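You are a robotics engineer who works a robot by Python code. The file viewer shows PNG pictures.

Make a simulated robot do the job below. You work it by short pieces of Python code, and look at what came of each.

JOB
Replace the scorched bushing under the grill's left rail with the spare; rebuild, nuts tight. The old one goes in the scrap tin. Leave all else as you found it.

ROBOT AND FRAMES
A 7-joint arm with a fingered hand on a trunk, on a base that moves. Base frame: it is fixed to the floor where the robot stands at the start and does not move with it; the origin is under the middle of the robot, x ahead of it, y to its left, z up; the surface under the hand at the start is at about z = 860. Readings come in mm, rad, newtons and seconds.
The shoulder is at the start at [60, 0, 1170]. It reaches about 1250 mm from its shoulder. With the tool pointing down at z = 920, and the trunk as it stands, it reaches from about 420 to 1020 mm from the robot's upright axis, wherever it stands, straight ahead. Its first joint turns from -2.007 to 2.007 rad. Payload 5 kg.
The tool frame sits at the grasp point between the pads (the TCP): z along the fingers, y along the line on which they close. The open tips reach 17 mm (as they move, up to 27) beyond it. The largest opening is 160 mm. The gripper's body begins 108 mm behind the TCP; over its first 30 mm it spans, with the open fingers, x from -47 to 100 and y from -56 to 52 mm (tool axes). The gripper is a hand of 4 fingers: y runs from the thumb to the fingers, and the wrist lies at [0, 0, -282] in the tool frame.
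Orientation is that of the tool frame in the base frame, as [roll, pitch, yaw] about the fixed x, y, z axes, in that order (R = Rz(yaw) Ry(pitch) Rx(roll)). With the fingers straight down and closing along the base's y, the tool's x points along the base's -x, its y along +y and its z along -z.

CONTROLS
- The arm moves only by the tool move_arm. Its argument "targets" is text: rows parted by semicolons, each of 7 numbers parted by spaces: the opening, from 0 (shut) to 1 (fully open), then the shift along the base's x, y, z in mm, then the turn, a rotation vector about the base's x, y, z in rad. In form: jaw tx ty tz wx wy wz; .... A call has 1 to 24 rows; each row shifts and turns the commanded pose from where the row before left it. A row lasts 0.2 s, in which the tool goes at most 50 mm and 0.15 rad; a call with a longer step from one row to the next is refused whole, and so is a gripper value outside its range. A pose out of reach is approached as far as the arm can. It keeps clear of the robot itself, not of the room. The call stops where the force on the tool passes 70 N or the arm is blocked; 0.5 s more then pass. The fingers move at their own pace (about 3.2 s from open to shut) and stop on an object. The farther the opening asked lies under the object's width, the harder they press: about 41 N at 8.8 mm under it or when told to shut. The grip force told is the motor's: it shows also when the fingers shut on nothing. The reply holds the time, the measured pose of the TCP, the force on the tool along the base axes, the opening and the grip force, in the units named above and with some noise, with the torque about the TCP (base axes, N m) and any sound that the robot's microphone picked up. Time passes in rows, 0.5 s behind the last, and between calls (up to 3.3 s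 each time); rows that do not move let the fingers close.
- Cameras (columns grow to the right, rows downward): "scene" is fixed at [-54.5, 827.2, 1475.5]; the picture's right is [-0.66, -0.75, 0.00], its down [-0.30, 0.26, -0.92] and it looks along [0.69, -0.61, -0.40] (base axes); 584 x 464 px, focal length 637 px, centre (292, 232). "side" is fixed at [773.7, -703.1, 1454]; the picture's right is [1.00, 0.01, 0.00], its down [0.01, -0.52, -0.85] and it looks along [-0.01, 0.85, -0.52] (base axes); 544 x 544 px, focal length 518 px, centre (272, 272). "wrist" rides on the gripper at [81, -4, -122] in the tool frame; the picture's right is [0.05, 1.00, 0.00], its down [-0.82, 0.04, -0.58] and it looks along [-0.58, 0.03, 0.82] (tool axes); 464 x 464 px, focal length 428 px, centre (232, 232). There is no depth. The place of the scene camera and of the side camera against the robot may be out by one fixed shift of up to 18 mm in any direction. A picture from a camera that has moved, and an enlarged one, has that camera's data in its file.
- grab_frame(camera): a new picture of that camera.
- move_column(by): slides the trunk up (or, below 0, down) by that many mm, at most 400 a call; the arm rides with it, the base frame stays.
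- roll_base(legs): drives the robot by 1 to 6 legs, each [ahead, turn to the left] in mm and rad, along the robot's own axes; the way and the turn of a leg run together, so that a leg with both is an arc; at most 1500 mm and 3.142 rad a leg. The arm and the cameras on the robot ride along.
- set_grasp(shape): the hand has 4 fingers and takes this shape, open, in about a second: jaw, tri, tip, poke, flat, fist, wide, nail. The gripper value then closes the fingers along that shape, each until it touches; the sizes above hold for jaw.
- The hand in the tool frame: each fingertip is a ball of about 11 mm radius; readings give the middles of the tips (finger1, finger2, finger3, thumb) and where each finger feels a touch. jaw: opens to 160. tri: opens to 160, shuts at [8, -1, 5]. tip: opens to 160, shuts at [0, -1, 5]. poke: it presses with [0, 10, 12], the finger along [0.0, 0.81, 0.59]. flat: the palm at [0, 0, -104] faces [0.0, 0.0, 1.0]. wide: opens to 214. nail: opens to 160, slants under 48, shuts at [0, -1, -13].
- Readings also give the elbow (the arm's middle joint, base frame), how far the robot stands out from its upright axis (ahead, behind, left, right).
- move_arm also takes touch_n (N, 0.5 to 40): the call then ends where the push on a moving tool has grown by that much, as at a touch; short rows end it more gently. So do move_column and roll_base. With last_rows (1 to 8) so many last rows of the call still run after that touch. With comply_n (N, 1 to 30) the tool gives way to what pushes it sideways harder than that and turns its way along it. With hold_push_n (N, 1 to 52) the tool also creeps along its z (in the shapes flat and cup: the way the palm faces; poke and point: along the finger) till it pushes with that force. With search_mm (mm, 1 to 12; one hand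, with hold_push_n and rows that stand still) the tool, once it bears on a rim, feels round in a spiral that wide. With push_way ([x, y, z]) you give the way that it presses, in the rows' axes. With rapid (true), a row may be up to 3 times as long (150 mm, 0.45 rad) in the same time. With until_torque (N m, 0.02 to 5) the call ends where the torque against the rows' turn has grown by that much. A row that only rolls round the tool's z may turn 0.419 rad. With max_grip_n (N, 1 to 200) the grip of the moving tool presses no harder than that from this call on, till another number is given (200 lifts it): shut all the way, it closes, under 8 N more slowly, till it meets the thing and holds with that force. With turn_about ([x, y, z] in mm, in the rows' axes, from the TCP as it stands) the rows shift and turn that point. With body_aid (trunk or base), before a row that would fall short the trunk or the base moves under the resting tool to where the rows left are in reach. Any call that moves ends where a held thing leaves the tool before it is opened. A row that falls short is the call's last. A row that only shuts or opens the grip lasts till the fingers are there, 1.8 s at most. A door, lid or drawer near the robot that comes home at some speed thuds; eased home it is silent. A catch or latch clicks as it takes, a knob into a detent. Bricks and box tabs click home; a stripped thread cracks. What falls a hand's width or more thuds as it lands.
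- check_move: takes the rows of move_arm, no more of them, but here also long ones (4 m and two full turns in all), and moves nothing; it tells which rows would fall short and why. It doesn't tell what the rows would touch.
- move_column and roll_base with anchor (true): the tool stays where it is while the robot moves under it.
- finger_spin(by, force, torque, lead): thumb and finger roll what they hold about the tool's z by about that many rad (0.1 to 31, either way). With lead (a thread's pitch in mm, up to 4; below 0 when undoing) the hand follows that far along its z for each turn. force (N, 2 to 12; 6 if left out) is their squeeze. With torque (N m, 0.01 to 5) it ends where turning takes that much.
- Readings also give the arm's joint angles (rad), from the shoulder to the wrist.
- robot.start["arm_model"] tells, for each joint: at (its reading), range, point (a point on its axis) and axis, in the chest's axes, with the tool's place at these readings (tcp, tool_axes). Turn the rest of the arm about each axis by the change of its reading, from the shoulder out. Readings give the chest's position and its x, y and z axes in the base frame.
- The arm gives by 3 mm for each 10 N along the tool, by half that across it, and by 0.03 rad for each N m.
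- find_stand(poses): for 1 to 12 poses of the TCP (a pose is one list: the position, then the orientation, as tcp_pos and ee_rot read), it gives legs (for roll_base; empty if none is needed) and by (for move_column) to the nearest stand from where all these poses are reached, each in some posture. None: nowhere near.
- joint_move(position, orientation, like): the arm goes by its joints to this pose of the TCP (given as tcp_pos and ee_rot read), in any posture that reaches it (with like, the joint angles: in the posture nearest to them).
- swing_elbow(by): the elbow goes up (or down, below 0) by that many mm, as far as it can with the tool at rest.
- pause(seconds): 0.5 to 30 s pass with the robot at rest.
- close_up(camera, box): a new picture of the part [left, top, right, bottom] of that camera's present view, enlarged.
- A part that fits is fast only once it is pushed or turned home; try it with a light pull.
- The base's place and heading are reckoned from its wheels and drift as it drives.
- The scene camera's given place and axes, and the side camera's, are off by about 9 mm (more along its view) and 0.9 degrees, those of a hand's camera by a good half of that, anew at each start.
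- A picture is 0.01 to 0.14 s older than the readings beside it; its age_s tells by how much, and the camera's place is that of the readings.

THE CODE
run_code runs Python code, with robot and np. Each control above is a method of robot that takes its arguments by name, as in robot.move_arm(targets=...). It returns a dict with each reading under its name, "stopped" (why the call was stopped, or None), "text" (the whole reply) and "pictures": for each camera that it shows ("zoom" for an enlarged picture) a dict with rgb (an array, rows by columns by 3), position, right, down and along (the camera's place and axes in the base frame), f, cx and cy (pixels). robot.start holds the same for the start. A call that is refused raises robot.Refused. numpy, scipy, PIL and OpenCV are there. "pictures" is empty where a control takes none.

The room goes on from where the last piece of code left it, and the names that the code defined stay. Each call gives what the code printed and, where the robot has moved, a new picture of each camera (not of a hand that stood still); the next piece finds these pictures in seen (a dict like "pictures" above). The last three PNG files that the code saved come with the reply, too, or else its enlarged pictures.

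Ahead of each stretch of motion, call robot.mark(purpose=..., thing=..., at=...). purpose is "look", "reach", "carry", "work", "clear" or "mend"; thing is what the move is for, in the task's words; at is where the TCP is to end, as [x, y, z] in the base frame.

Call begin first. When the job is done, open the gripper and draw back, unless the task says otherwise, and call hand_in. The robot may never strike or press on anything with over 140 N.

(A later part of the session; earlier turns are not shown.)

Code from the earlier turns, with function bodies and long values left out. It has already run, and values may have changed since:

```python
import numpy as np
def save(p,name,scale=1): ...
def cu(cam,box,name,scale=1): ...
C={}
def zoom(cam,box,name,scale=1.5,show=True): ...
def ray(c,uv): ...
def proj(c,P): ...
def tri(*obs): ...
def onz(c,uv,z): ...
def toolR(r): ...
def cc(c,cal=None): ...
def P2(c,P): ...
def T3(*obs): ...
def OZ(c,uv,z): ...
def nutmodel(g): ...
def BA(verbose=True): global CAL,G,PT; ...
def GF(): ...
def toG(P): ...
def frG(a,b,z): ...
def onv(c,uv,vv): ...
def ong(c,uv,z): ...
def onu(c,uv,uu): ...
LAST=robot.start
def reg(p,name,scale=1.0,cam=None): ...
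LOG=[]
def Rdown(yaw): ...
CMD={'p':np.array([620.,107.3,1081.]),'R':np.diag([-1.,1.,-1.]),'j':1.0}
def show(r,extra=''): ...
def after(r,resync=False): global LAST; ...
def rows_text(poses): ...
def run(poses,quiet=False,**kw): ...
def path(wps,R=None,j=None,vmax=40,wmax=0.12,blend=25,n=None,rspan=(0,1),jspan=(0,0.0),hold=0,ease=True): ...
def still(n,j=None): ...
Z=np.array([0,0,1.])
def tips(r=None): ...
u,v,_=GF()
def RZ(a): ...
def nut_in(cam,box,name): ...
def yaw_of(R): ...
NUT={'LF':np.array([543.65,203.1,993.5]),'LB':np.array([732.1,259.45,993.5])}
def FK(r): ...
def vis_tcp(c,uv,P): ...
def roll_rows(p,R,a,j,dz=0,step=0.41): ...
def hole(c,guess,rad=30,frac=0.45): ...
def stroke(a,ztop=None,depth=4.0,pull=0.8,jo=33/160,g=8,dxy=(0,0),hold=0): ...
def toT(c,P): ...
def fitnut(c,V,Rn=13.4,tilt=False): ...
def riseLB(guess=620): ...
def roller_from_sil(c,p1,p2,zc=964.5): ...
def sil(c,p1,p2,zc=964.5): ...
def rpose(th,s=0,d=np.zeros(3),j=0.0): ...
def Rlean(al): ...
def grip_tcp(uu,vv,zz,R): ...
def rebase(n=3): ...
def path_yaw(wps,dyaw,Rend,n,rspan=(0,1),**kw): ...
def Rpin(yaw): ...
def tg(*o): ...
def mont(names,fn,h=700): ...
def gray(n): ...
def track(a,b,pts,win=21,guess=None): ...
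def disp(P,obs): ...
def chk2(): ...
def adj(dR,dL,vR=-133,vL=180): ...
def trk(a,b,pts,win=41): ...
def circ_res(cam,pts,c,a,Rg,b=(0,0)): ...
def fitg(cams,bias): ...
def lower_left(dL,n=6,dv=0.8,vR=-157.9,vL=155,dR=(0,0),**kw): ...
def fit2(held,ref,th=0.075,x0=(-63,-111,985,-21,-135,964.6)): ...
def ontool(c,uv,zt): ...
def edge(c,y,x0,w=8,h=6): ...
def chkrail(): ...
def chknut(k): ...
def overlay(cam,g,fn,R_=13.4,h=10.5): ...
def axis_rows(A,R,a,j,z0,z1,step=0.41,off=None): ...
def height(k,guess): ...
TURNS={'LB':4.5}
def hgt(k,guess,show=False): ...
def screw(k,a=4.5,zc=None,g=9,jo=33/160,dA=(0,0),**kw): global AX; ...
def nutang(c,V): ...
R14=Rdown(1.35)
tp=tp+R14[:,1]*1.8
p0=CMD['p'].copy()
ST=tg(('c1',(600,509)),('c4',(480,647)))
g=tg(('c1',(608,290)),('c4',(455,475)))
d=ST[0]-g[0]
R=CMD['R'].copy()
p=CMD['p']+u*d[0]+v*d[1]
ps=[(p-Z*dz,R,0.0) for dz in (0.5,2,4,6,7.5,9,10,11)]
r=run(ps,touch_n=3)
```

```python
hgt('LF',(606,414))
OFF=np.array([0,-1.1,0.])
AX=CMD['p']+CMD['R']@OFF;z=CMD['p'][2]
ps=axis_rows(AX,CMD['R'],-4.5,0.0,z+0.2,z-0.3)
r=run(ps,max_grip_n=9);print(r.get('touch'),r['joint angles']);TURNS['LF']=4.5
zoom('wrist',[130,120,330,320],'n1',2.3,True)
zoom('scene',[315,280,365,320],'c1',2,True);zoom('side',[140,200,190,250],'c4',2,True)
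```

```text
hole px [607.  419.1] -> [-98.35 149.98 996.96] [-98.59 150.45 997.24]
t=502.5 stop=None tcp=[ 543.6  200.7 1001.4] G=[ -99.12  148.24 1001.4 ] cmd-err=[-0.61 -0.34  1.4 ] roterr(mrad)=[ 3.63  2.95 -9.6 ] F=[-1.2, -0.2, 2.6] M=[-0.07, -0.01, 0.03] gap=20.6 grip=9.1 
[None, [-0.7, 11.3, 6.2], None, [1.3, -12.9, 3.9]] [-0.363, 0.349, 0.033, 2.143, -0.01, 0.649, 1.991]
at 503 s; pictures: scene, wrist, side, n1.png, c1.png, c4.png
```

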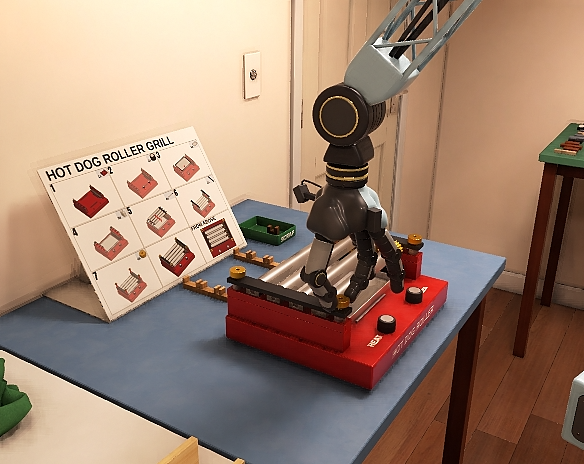

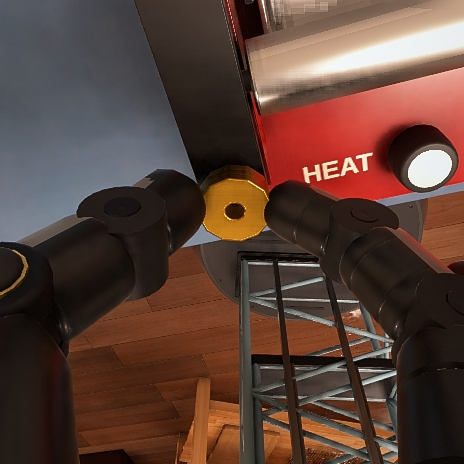

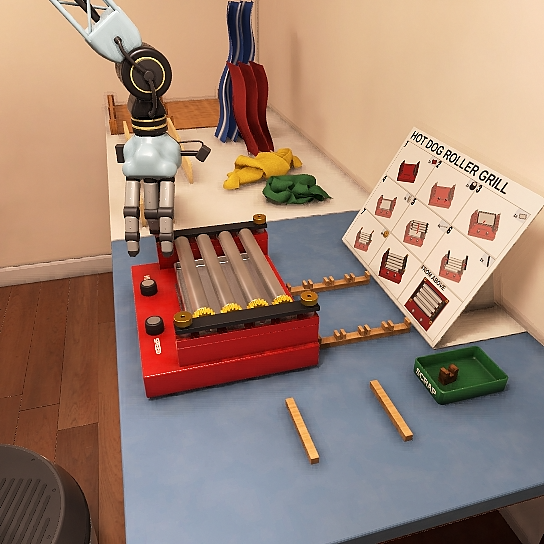

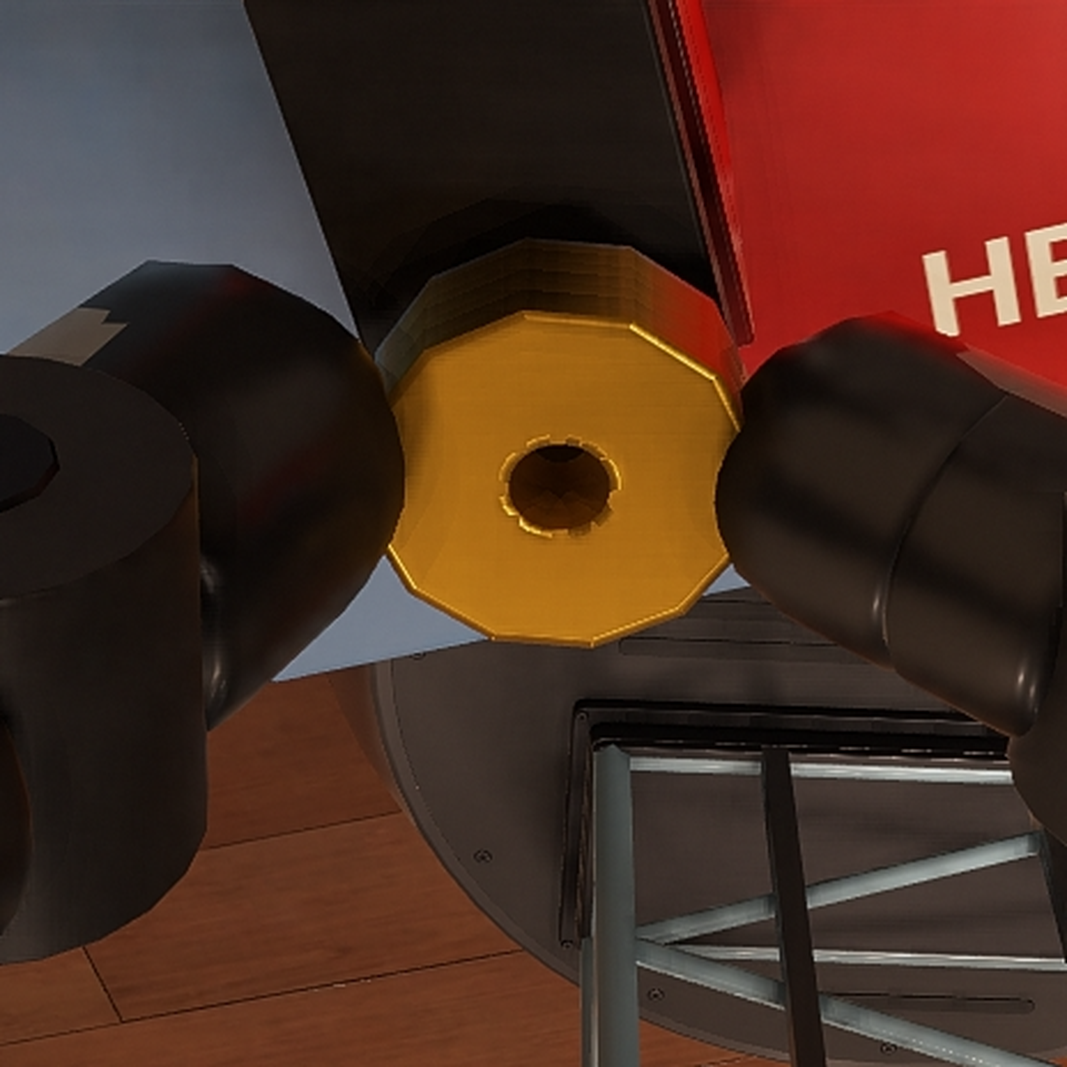

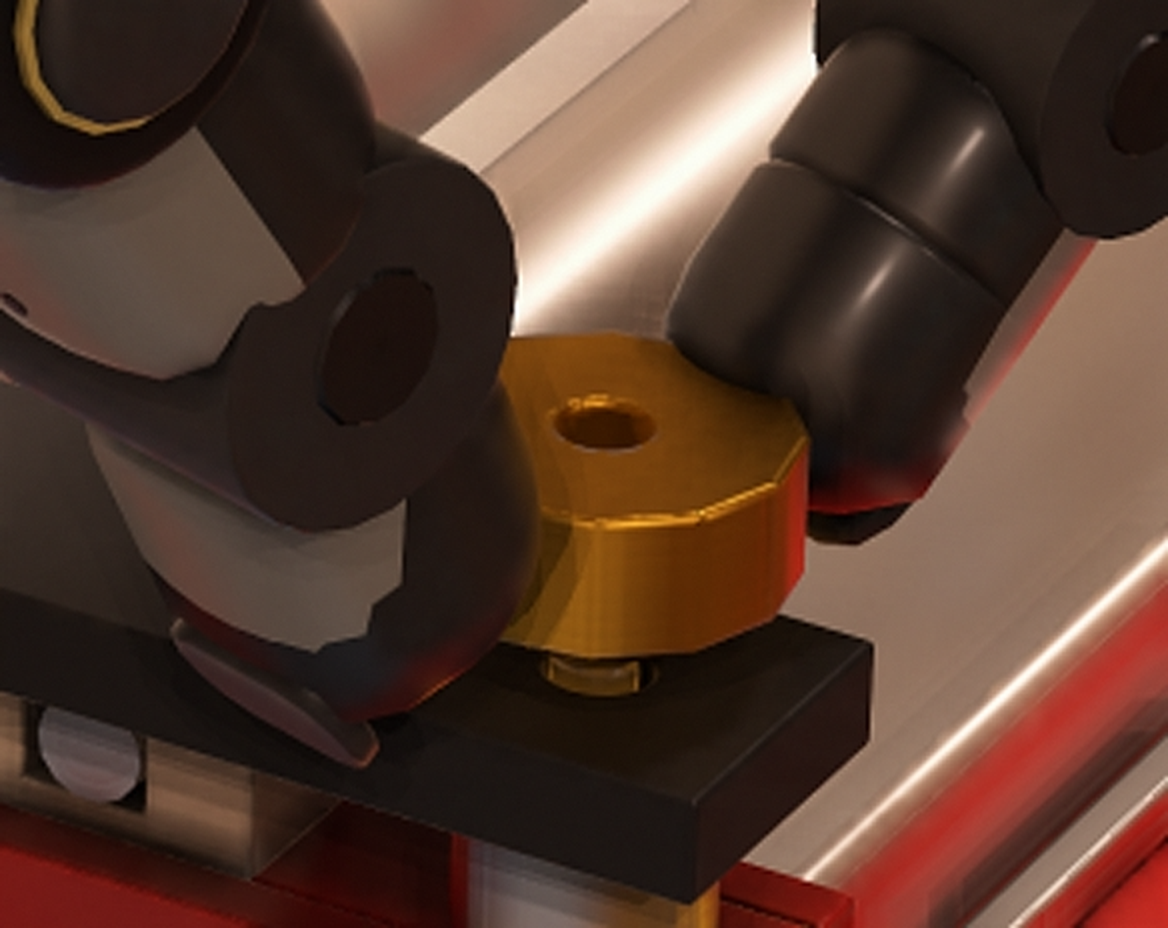

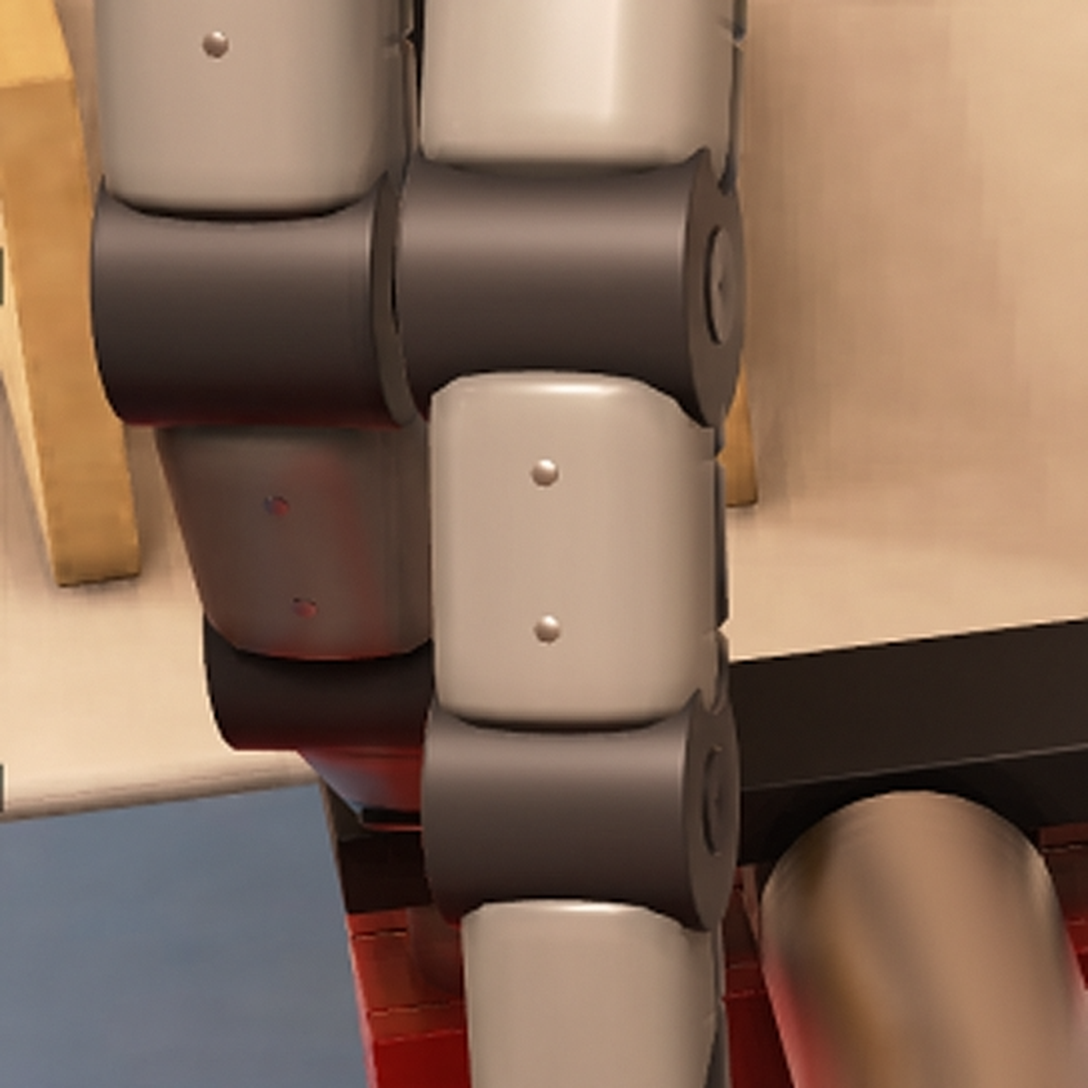

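```python
g=hgt('LF',(605,426))
ZCMIN=1000.5;y=427
for i in range(4):
    F=np.array(LAST['contact_force'])[:2]
    z0=g[2]
    r=screw('LF',zc=1001.0 if i==0 else 1000.7,dA=np.clip(F*0.08,-0.3,0.3))
    y+=9.6
    g=hgt('LF',(605,y),i==3)
    if r['stopped'] or not 0.45<z0-g[2]<1.0: break
zoom('wrist',[130,120,330,320],'n1',2.3,True);print(TURNS)
```

```text
hole px [602.4 430.4] -> [-98.35 150.58 996.39] [-98.28 150.45 996.31]
t=510.2 stop=None tcp=[ 544.3  201.6 1002. ] G=[ -98.19  148.9  1002.  ] cmd-err=[0.19 0.58 1.5 ] roterr(mrad)=[  4.64   2.93 -13.6 ] F=[-1.1, 1.6, -0.3] M=[-0.01, 0.01, 0.03] gap=22.7 grip=9.7 
    [-0.374, 0.349, 0.019, 2.147, 0.0, 0.644, 1.986] [None, [-2.0, 11.6, 5.8], None, [2.2, -14.8, 5.6]]
hole px [602.4 440. ] -> [-98.35 150.52 995.64] [-98.31 150.45 995.6 ]
t=517.9 stop=None tcp=[ 542.5  202.6 1002.9] G=[ -99.63  150.38 1002.9 ] cmd-err=[-1.53  1.45  2.4 ] roterr(mrad)=[  1.56  -2.02 -13.59] F=[-0.2, -1.3, 0.2] M=[0.01, 0.02, 0.01] gap=21.4 grip=9.3 
    [-0.384, 0.346, 0.014, 2.147, -0.007, 0.648, 1.993] [None, [-0.6, 11.8, 7.1], None, [-0.3, -12.5, 6.8]]
hole px [599.6 448.8] -> [-98.35 150.87 995.14] [-98.14 150.45 994.88]
t=525.8 stop=None tcp=[ 542.9  201.  1003.2] G=[ -99.7   148.73 1003.2 ] cmd-err=[-1.11 -0.04  2.7 ] roterr(mrad)=[  4.61   0.92 -17.59] F=[0.5, 0.8, 3.6] M=[0.06, -0.01, 0.05] gap=21.7 grip=9.2 
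    [-0.37, 0.347, 0.026, 2.149, -0.005, 0.644, 1.995] [None, [-0.9, 10.6, 8.3], None, [1.5, -13.9, 7.7]]
hole px [598.5 458.2] -> [-98.35 150.97 994.48] [-98.09 150.45 994.17]
t=533.7 stop=None tcp=[ 543.9  201.8 1002.9] G=[ -98.51  149.21 1002.9 ] cmd-err=[-0.15  0.69  2.4 ] roterr(mrad)=[  5.62   1.91 -14.6 ] F=[0.3, -0.6, 0.9] M=[0.05, 0.04, 0.05] gap=22.3 grip=8.7 
    [-0.389, 0.347, 0.003, 2.145, 0.007, 0.648, 1.981] [None, [-1.2, 12.4, 9.2], None, [-0.1, -15.1, 8.7]]
hole px [598.1 467.9] -> [-98.35 150.96 993.75] [-98.09 150.45 993.44]
{'LB': 22.5, 'LF': 22.5}
at 534 s; pictures: scene, wrist, side, c1.png, n1.png
```

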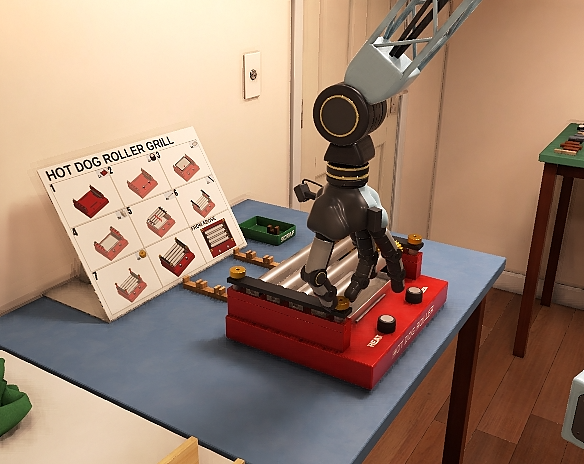

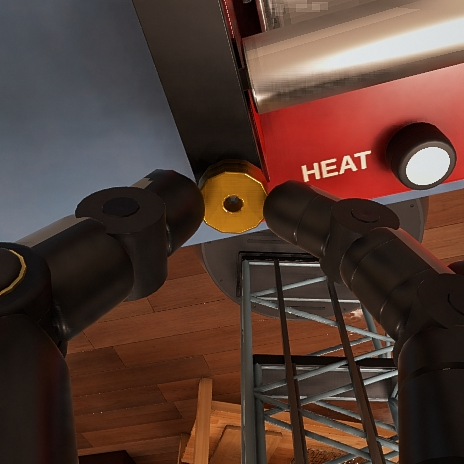

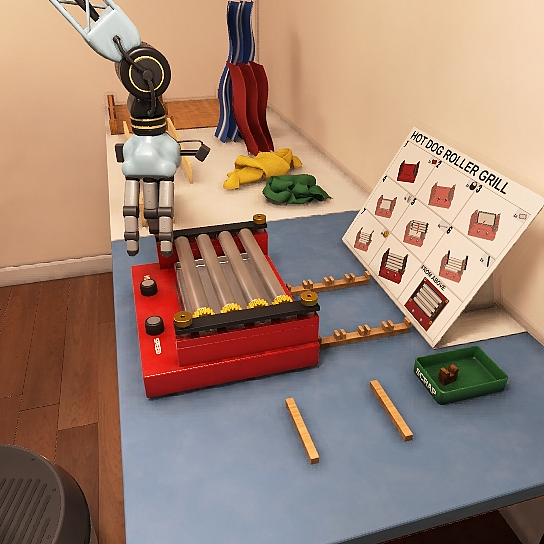

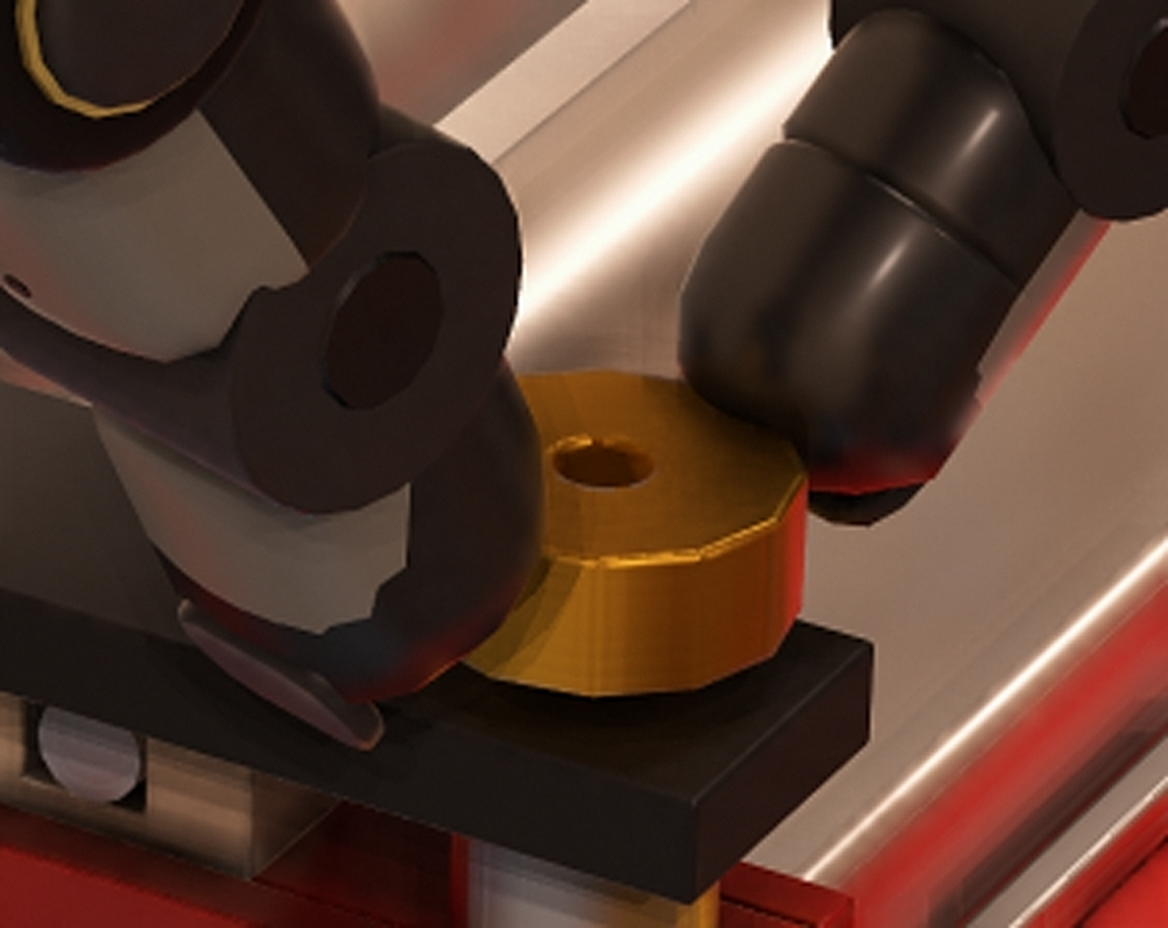

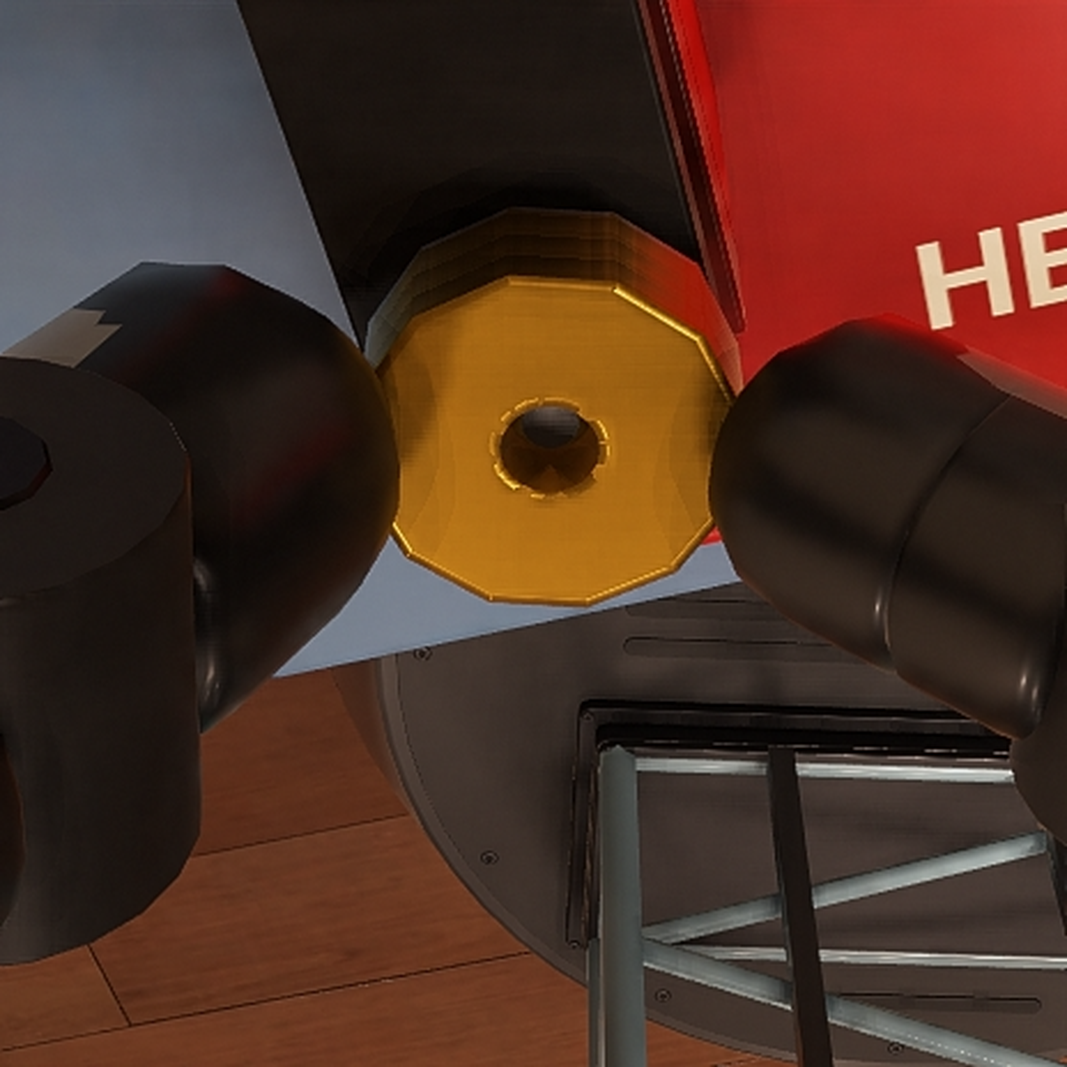

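```python
p,R=CMD['p'].copy(),CMD['R'].copy();jo=33/160;zc=999.6
ps=[(p,R,jo)]+axis_rows(AX,R,4.5,jo,p[2],zc)
ps+=[(ps[-1][0],ps[-1][1],0.0)]
r=run(ps,max_grip_n=12);print(r.get('touch'))
Y0=yaw_of(toolR(r))
ps=axis_rows(AX,CMD['R'],-3.2,0.0,zc,zc-0.1,step=0.4)
ps+=axis_rows(AX,ps[-1][1],-1.2,0.0,zc-0.1,zc-0.2,step=0.2)
r=run(ps,until_torque=0.13);print(r.get('touch'),r['joint angles'],'turned',(Y0-yaw_of(toolR(r)))%(2*np.pi))
print(r['text'].split('\n')[-1])
g=hgt('LF',(603,475),True);zoom('wrist',[130,120,330,320],'n1',2.3,True)
```

```text
t=538.9 stop=None tcp=[ 542.9  203.4 1001.4] G=[ -99.01  151.03 1001.4 ] cmd-err=[-0.09  0.95  1.8 ] roterr(mrad)=[-1.86  0.84 -8.41] F=[1.4, -0.6, 0.2] M=[0.02, -0.04, -0.03] gap=20.1 grip=11.8 
[None, [1.4, 13.9, 7.5], None, [-2.5, -12.8, 6.9]]
t=542.3 stop=None tcp=[ 544.7  201.8 1004.6] G=[ -97.75  148.98 1004.6 ] cmd-err=[0.54 0.69 5.2 ] roterr(mrad)=[ 7.56  0.66 -9.59] F=[-2.4, 0.9, 8.0] M=[0.07, 0.02, 0.16] gap=20.1 grip=5.1 
[None, [-2.1, 11.4, 9.3], None, [0.9, -14.3, 10.1]] [-0.354, 0.346, 0.04, 2.143, -0.007, 0.649, 1.887] turned 4.401184492487264
chest axes: [[1.0, 0.0001, 0.0004], [-0.0001, 1.0, -0.0001], [-0.0004, 0.0001, 1.0]]
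hole px [556.8 477. ] -> [-98.35 156.93 995.8 ] [-95.06 150.45 991.84]
at 542 s; pictures: scene, wrist, side, c1.png, n1.png
```

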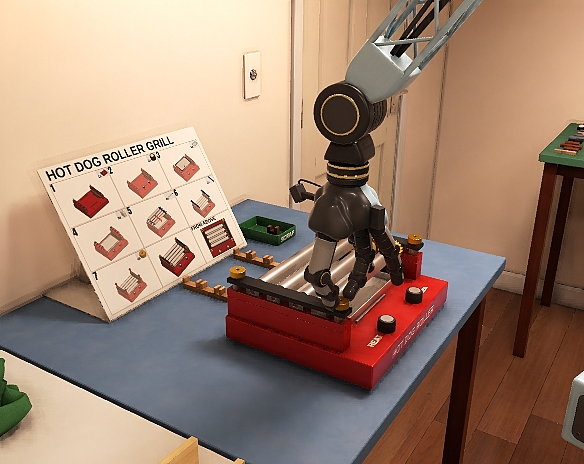

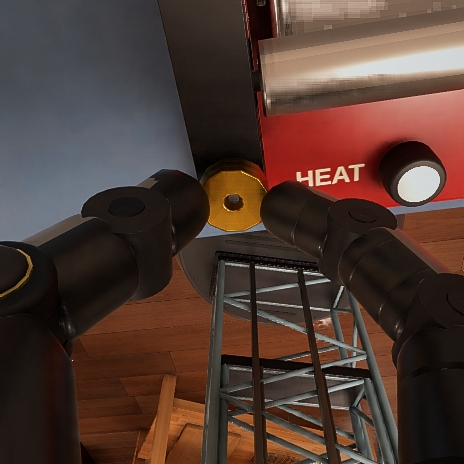

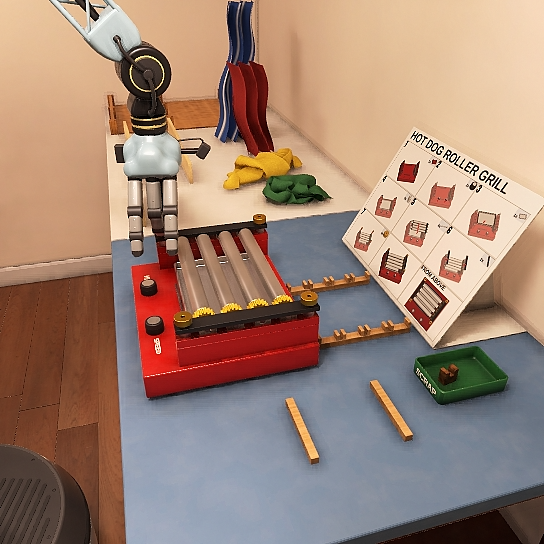

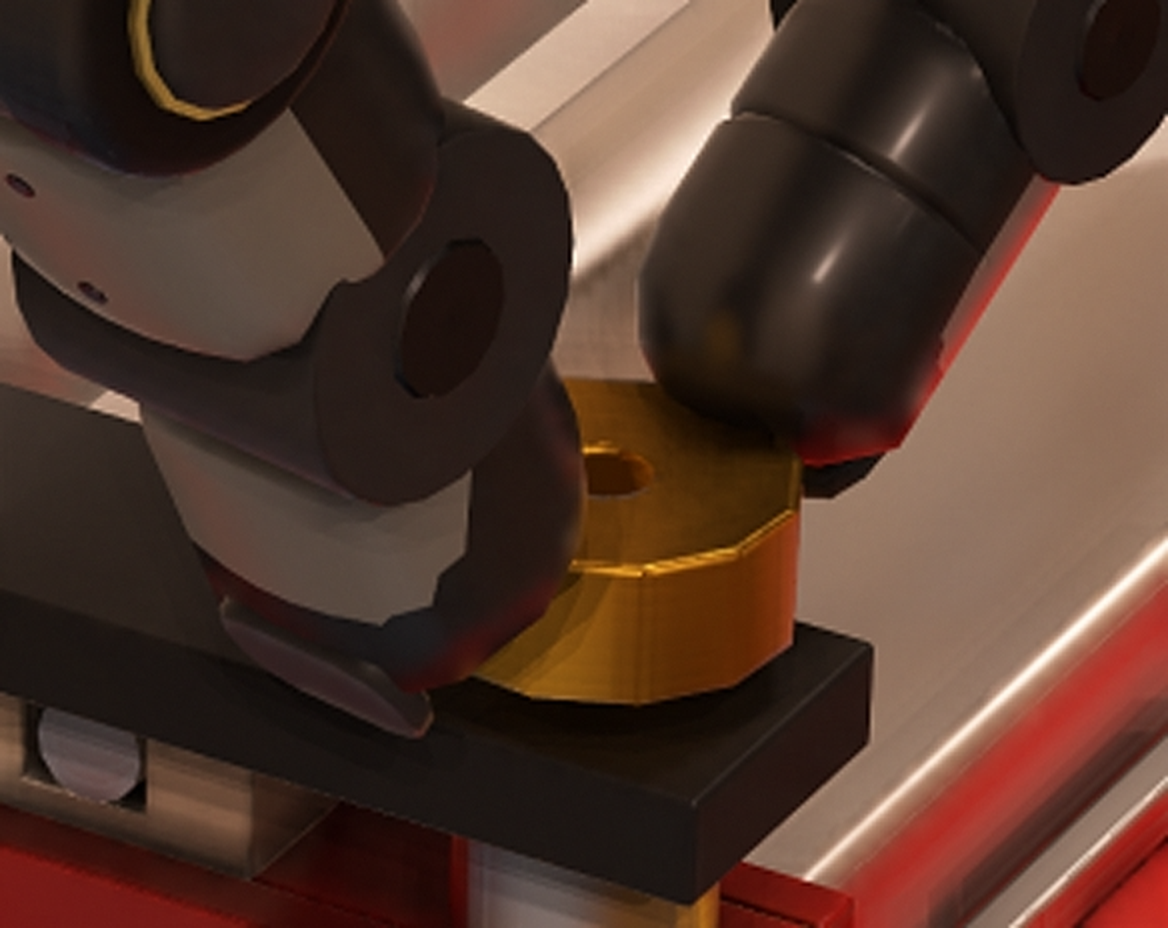

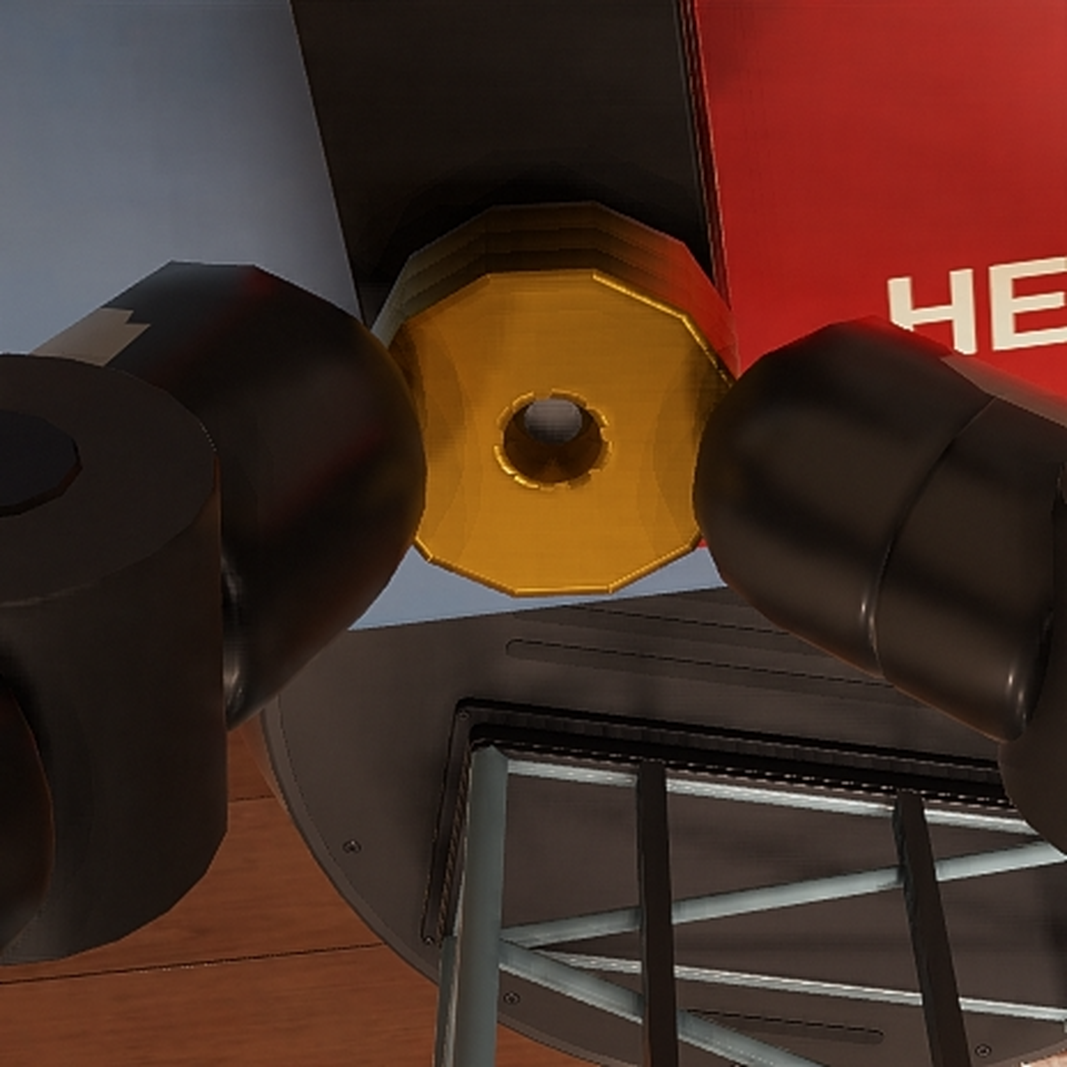

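```python
p,R=CMD['p'].copy(),CMD['R'].copy();jo=34/160
a=(0.72-yaw_of(R))%(2*np.pi);print(a)
ps=[(p+Z*1.2,R,jo)]+axis_rows(AX,R,a,jo,p[2]+1.2,1000.0)
q,R1,_=ps[-1]
ps+=[(q-Z*3,R1,jo),(q-Z*5.7,R1,jo)]
r=run(ps,max_grip_n=22);print(yaw_of(R1),r['fingertips'])
zoom('wrist',[130,120,330,320],'n1',2.3,True)
zoom('side',[140,200,190,250],'c4',2,True)
```

```text
3.7700000000000005
t=545.5 stop=None tcp=[543.5 204.8 994.7] G=[-98.04 152.2  994.7 ] cmd-err=[0.17 1.77 0.4 ] roterr(mrad)=[ 0.58 -6.13 -6.42] F=[0.3, 0.3, -0.3] M=[0.0, -0.04, -0.02] gap=33.4 grip=0.0 
0.7200000000000003 [[29.1, 124.8, -15.1], [0.1, 27.1, 6.4], [-30.3, 124.4, -15.1], [0.3, -30.5, 5.1]]
at 546 s; pictures: scene, wrist, side, n1.png, c4.png
```

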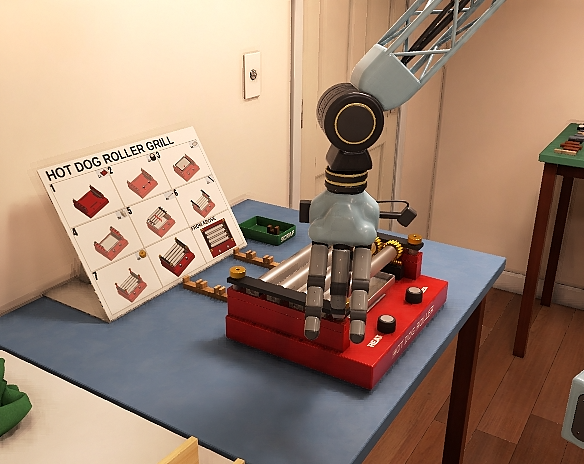

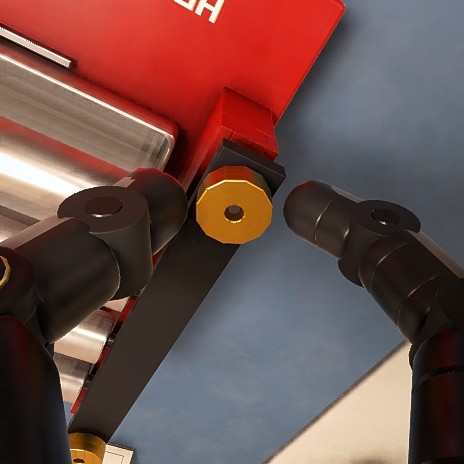

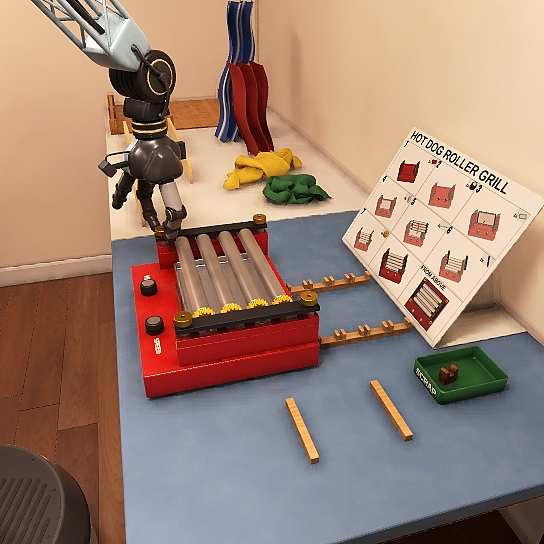

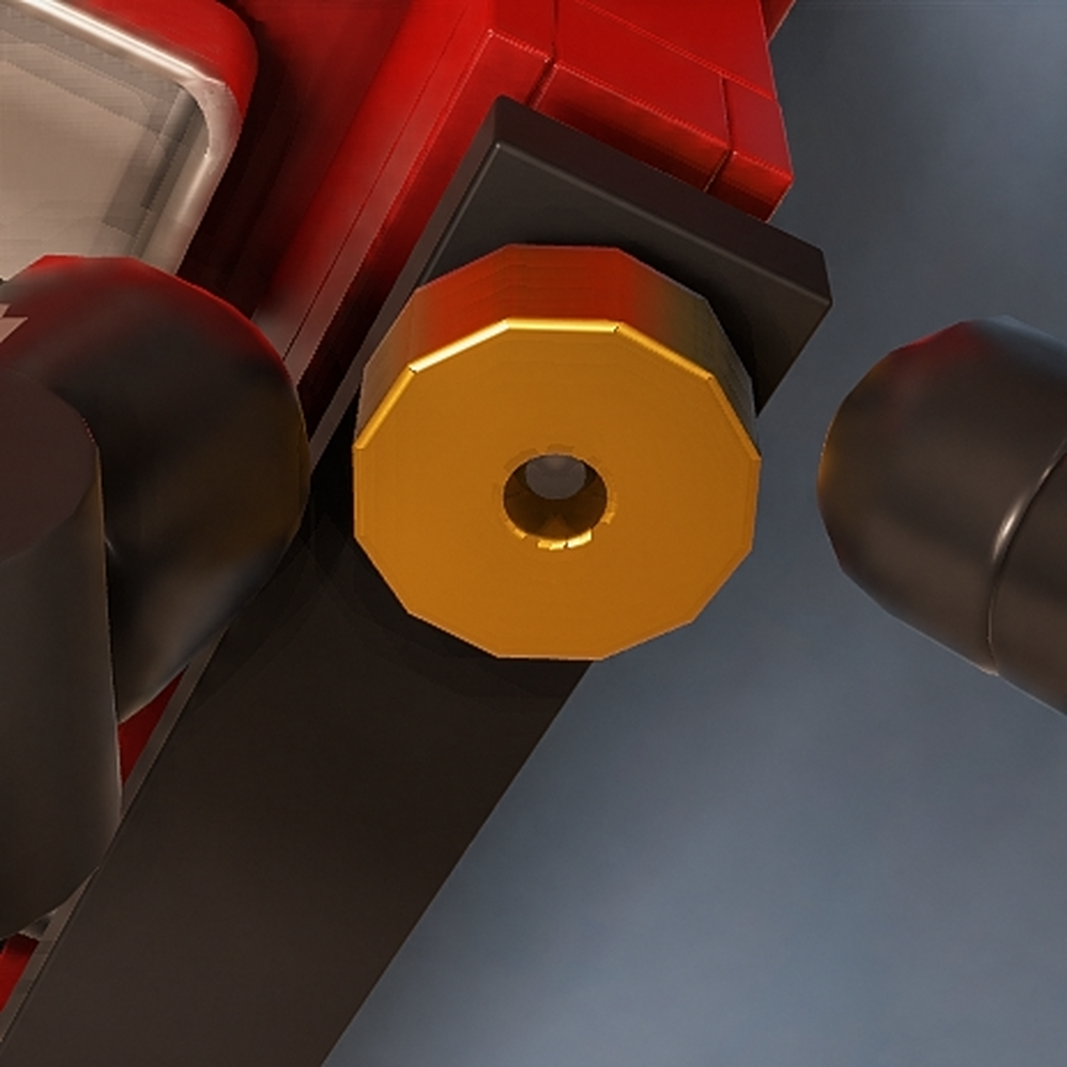

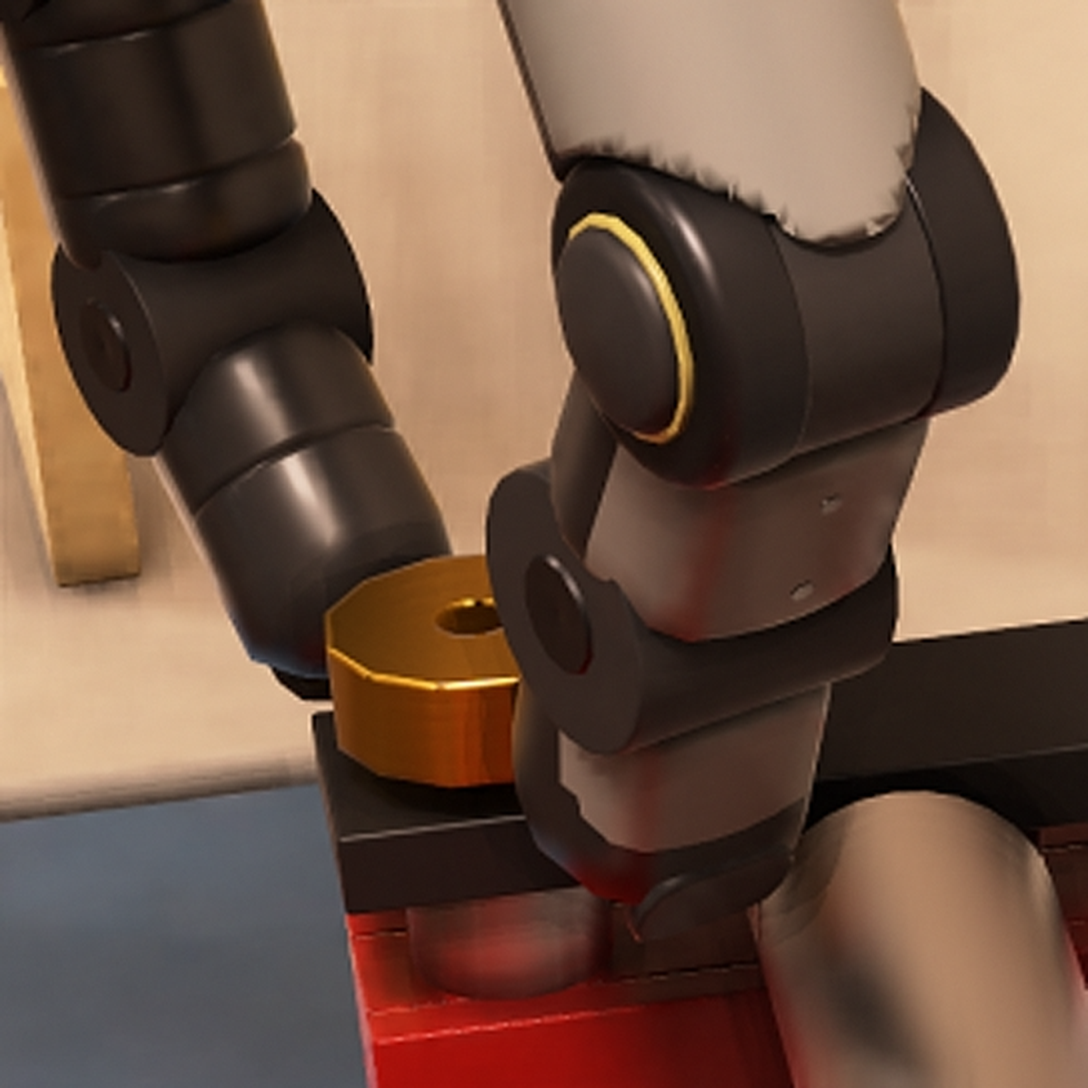

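```python
V=[(507,319),(620,322),(713,376),(761,458),(754,548),(694,622),(601,660),(497,657),(407,612),(355,535),(353,447),(410,365)]
A0=nutang('n1',V)
q,R1=CMD['p']+Z*0.3,CMD['R'].copy()
r=run([(q,R1,0.0),(q,R1,0.0)],max_grip_n=23);print(r.get('touch'))
Y0=yaw_of(toolR(r))
ps=axis_rows(AX,R1,-0.78,0.0,q[2],q[2],step=0.045)
r=run(ps,until_torque=0.23);print(r.get('touch'),r['joint angles'],'turned',(Y0-yaw_of(toolR(r)))%(2*np.pi))
print(r['text'].split('\n')[-1])
zoom('wrist',[130,120,330,320],'n1',2.3,True)
```

```text
fit [ 1.1  -0.97 -0.51  0.24] 1.43 world vertex angle 27.3
t=547.0 stop=None tcp=[543.4 204.  993.8] G=[-98.36 151.46 993.8 ] cmd-err=[ 0.07  0.97 -0.8 ] roterr(mrad)=[ 1.98 -6.23 -8.42] F=[1.2, 1.6, 0.2] M=[0.03, -0.03, -0.04] gap=22.3 grip=23.4 
[None, [2.0, 13.2, 5.6], None, [1.1, -14.0, 3.9]]
t=552.1 stop=stopped in row 18: the torque grew by the amount asked; the commanded pose is now the measured one tcp=[542.  203.6 995. ] G=[-99.82 151.48 995.  ] cmd-err=[-2.13  0.29  0.4 ] roterr(mrad)=[ -2.58   2.01 109.6 ] F=[-0.5, -0.5, 0.2] M=[0.07, 0.04, 0.14] gap=22.2 grip=23.2 
[None, [0.0, 12.6, 5.7], None, [0.4, -12.9, 2.2]] [0.215, 0.459, 0.73, 2.147, -0.476, 0.702, -0.784] turned 0.661979258821602
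stopped in row 18: the torque grew by the amount asked; the commanded pose is now the measured one
at 552 s; pictures: scene, wrist, side, n1.png
```

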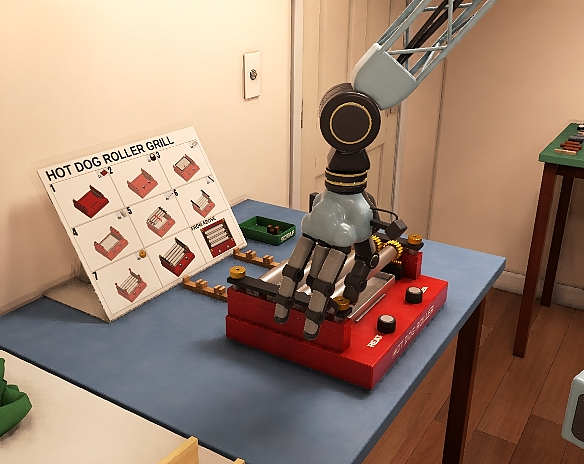

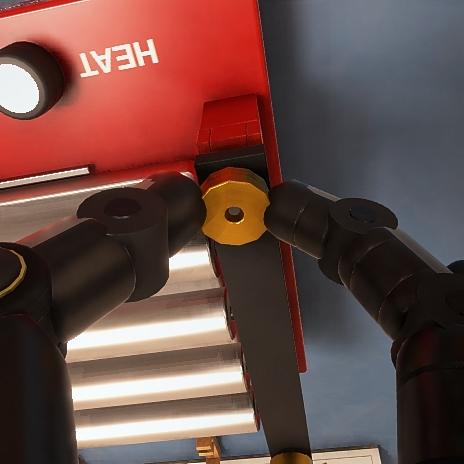

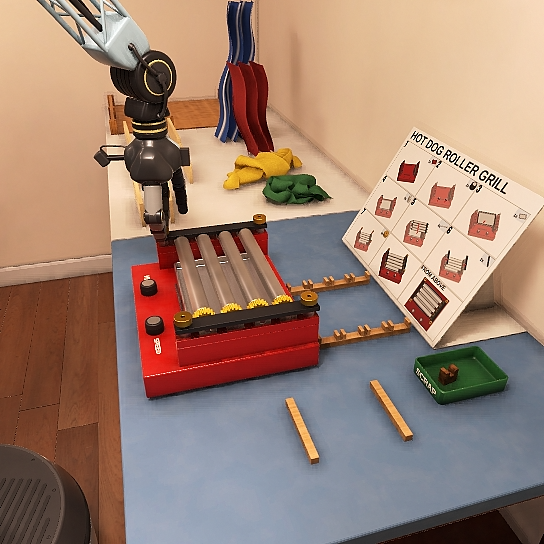

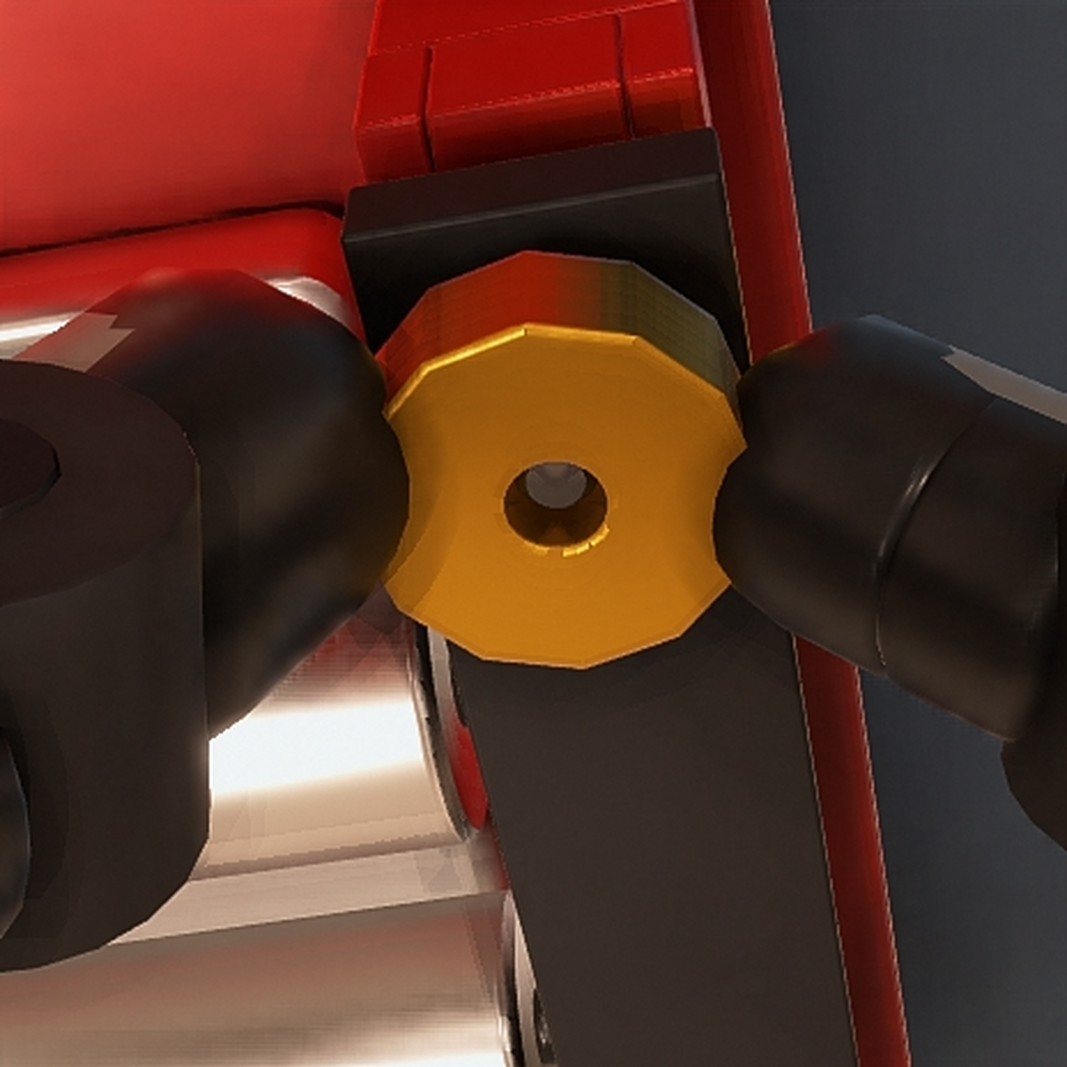

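```python
print([ (l['time'],k,l[k]) for l in LOG for k in l if 'sound' in k.lower() or 'heard' in k.lower()], [l['time'] for l in LOG if any(w in l['text'].lower() for w in ('crack','sound','thud','click'))])
V=[(525,323),(637,335),(722,393),(680,635),(584,668),(482,658),(402,612),(428,362)]
A1=nutang('n1',V);C['nLFa']=C['n1']
AX=CMD['p']+CMD['R']@OFF;z=CMD['p'][2]
R1=CMD['R'].copy();Y0=yaw_of(R1)
ps=axis_rows(AX,R1,-0.18,0.0,z,z,step=0.026)
r=run(ps,until_torque=0.10);print(r.get('touch'),r['joint angles'],'turned',(Y0-yaw_of(toolR(r)))%(2*np.pi))
print(r['text'].split('\n')[-1])
zoom('wrist',[130,120,330,320],'n1',2.3,True)
```

```text
[] []
fit [-0.03 -0.84  0.44 -0.2 ] 2.52 world vertex angle 14.7
t=553.2 stop=stopped in row 4: the torque grew by the amount asked; the commanded pose is now the measured one tcp=[542.1 203.6 995. ] G=[-99.72 151.45 995.  ] cmd-err=[-0.1   0.01  0.  ] roterr(mrad)=[  5.18  -0.31 140.99] F=[-0.1, -1.0, 0.5] M=[0.0, 0.02, 0.21] gap=22.2 grip=23.4 
[None, [-1.2, 12.5, 5.4], None, [1.2, -13.2, 3.3]] [0.209, 0.456, 0.721, 2.147, -0.466, 0.698, -0.756] turned 0.03901037063068167
stopped in row 4: the torque grew by the amount asked; the commanded pose is now the measured one
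at 553 s; pictures: scene, wrist, side, n1.png
```

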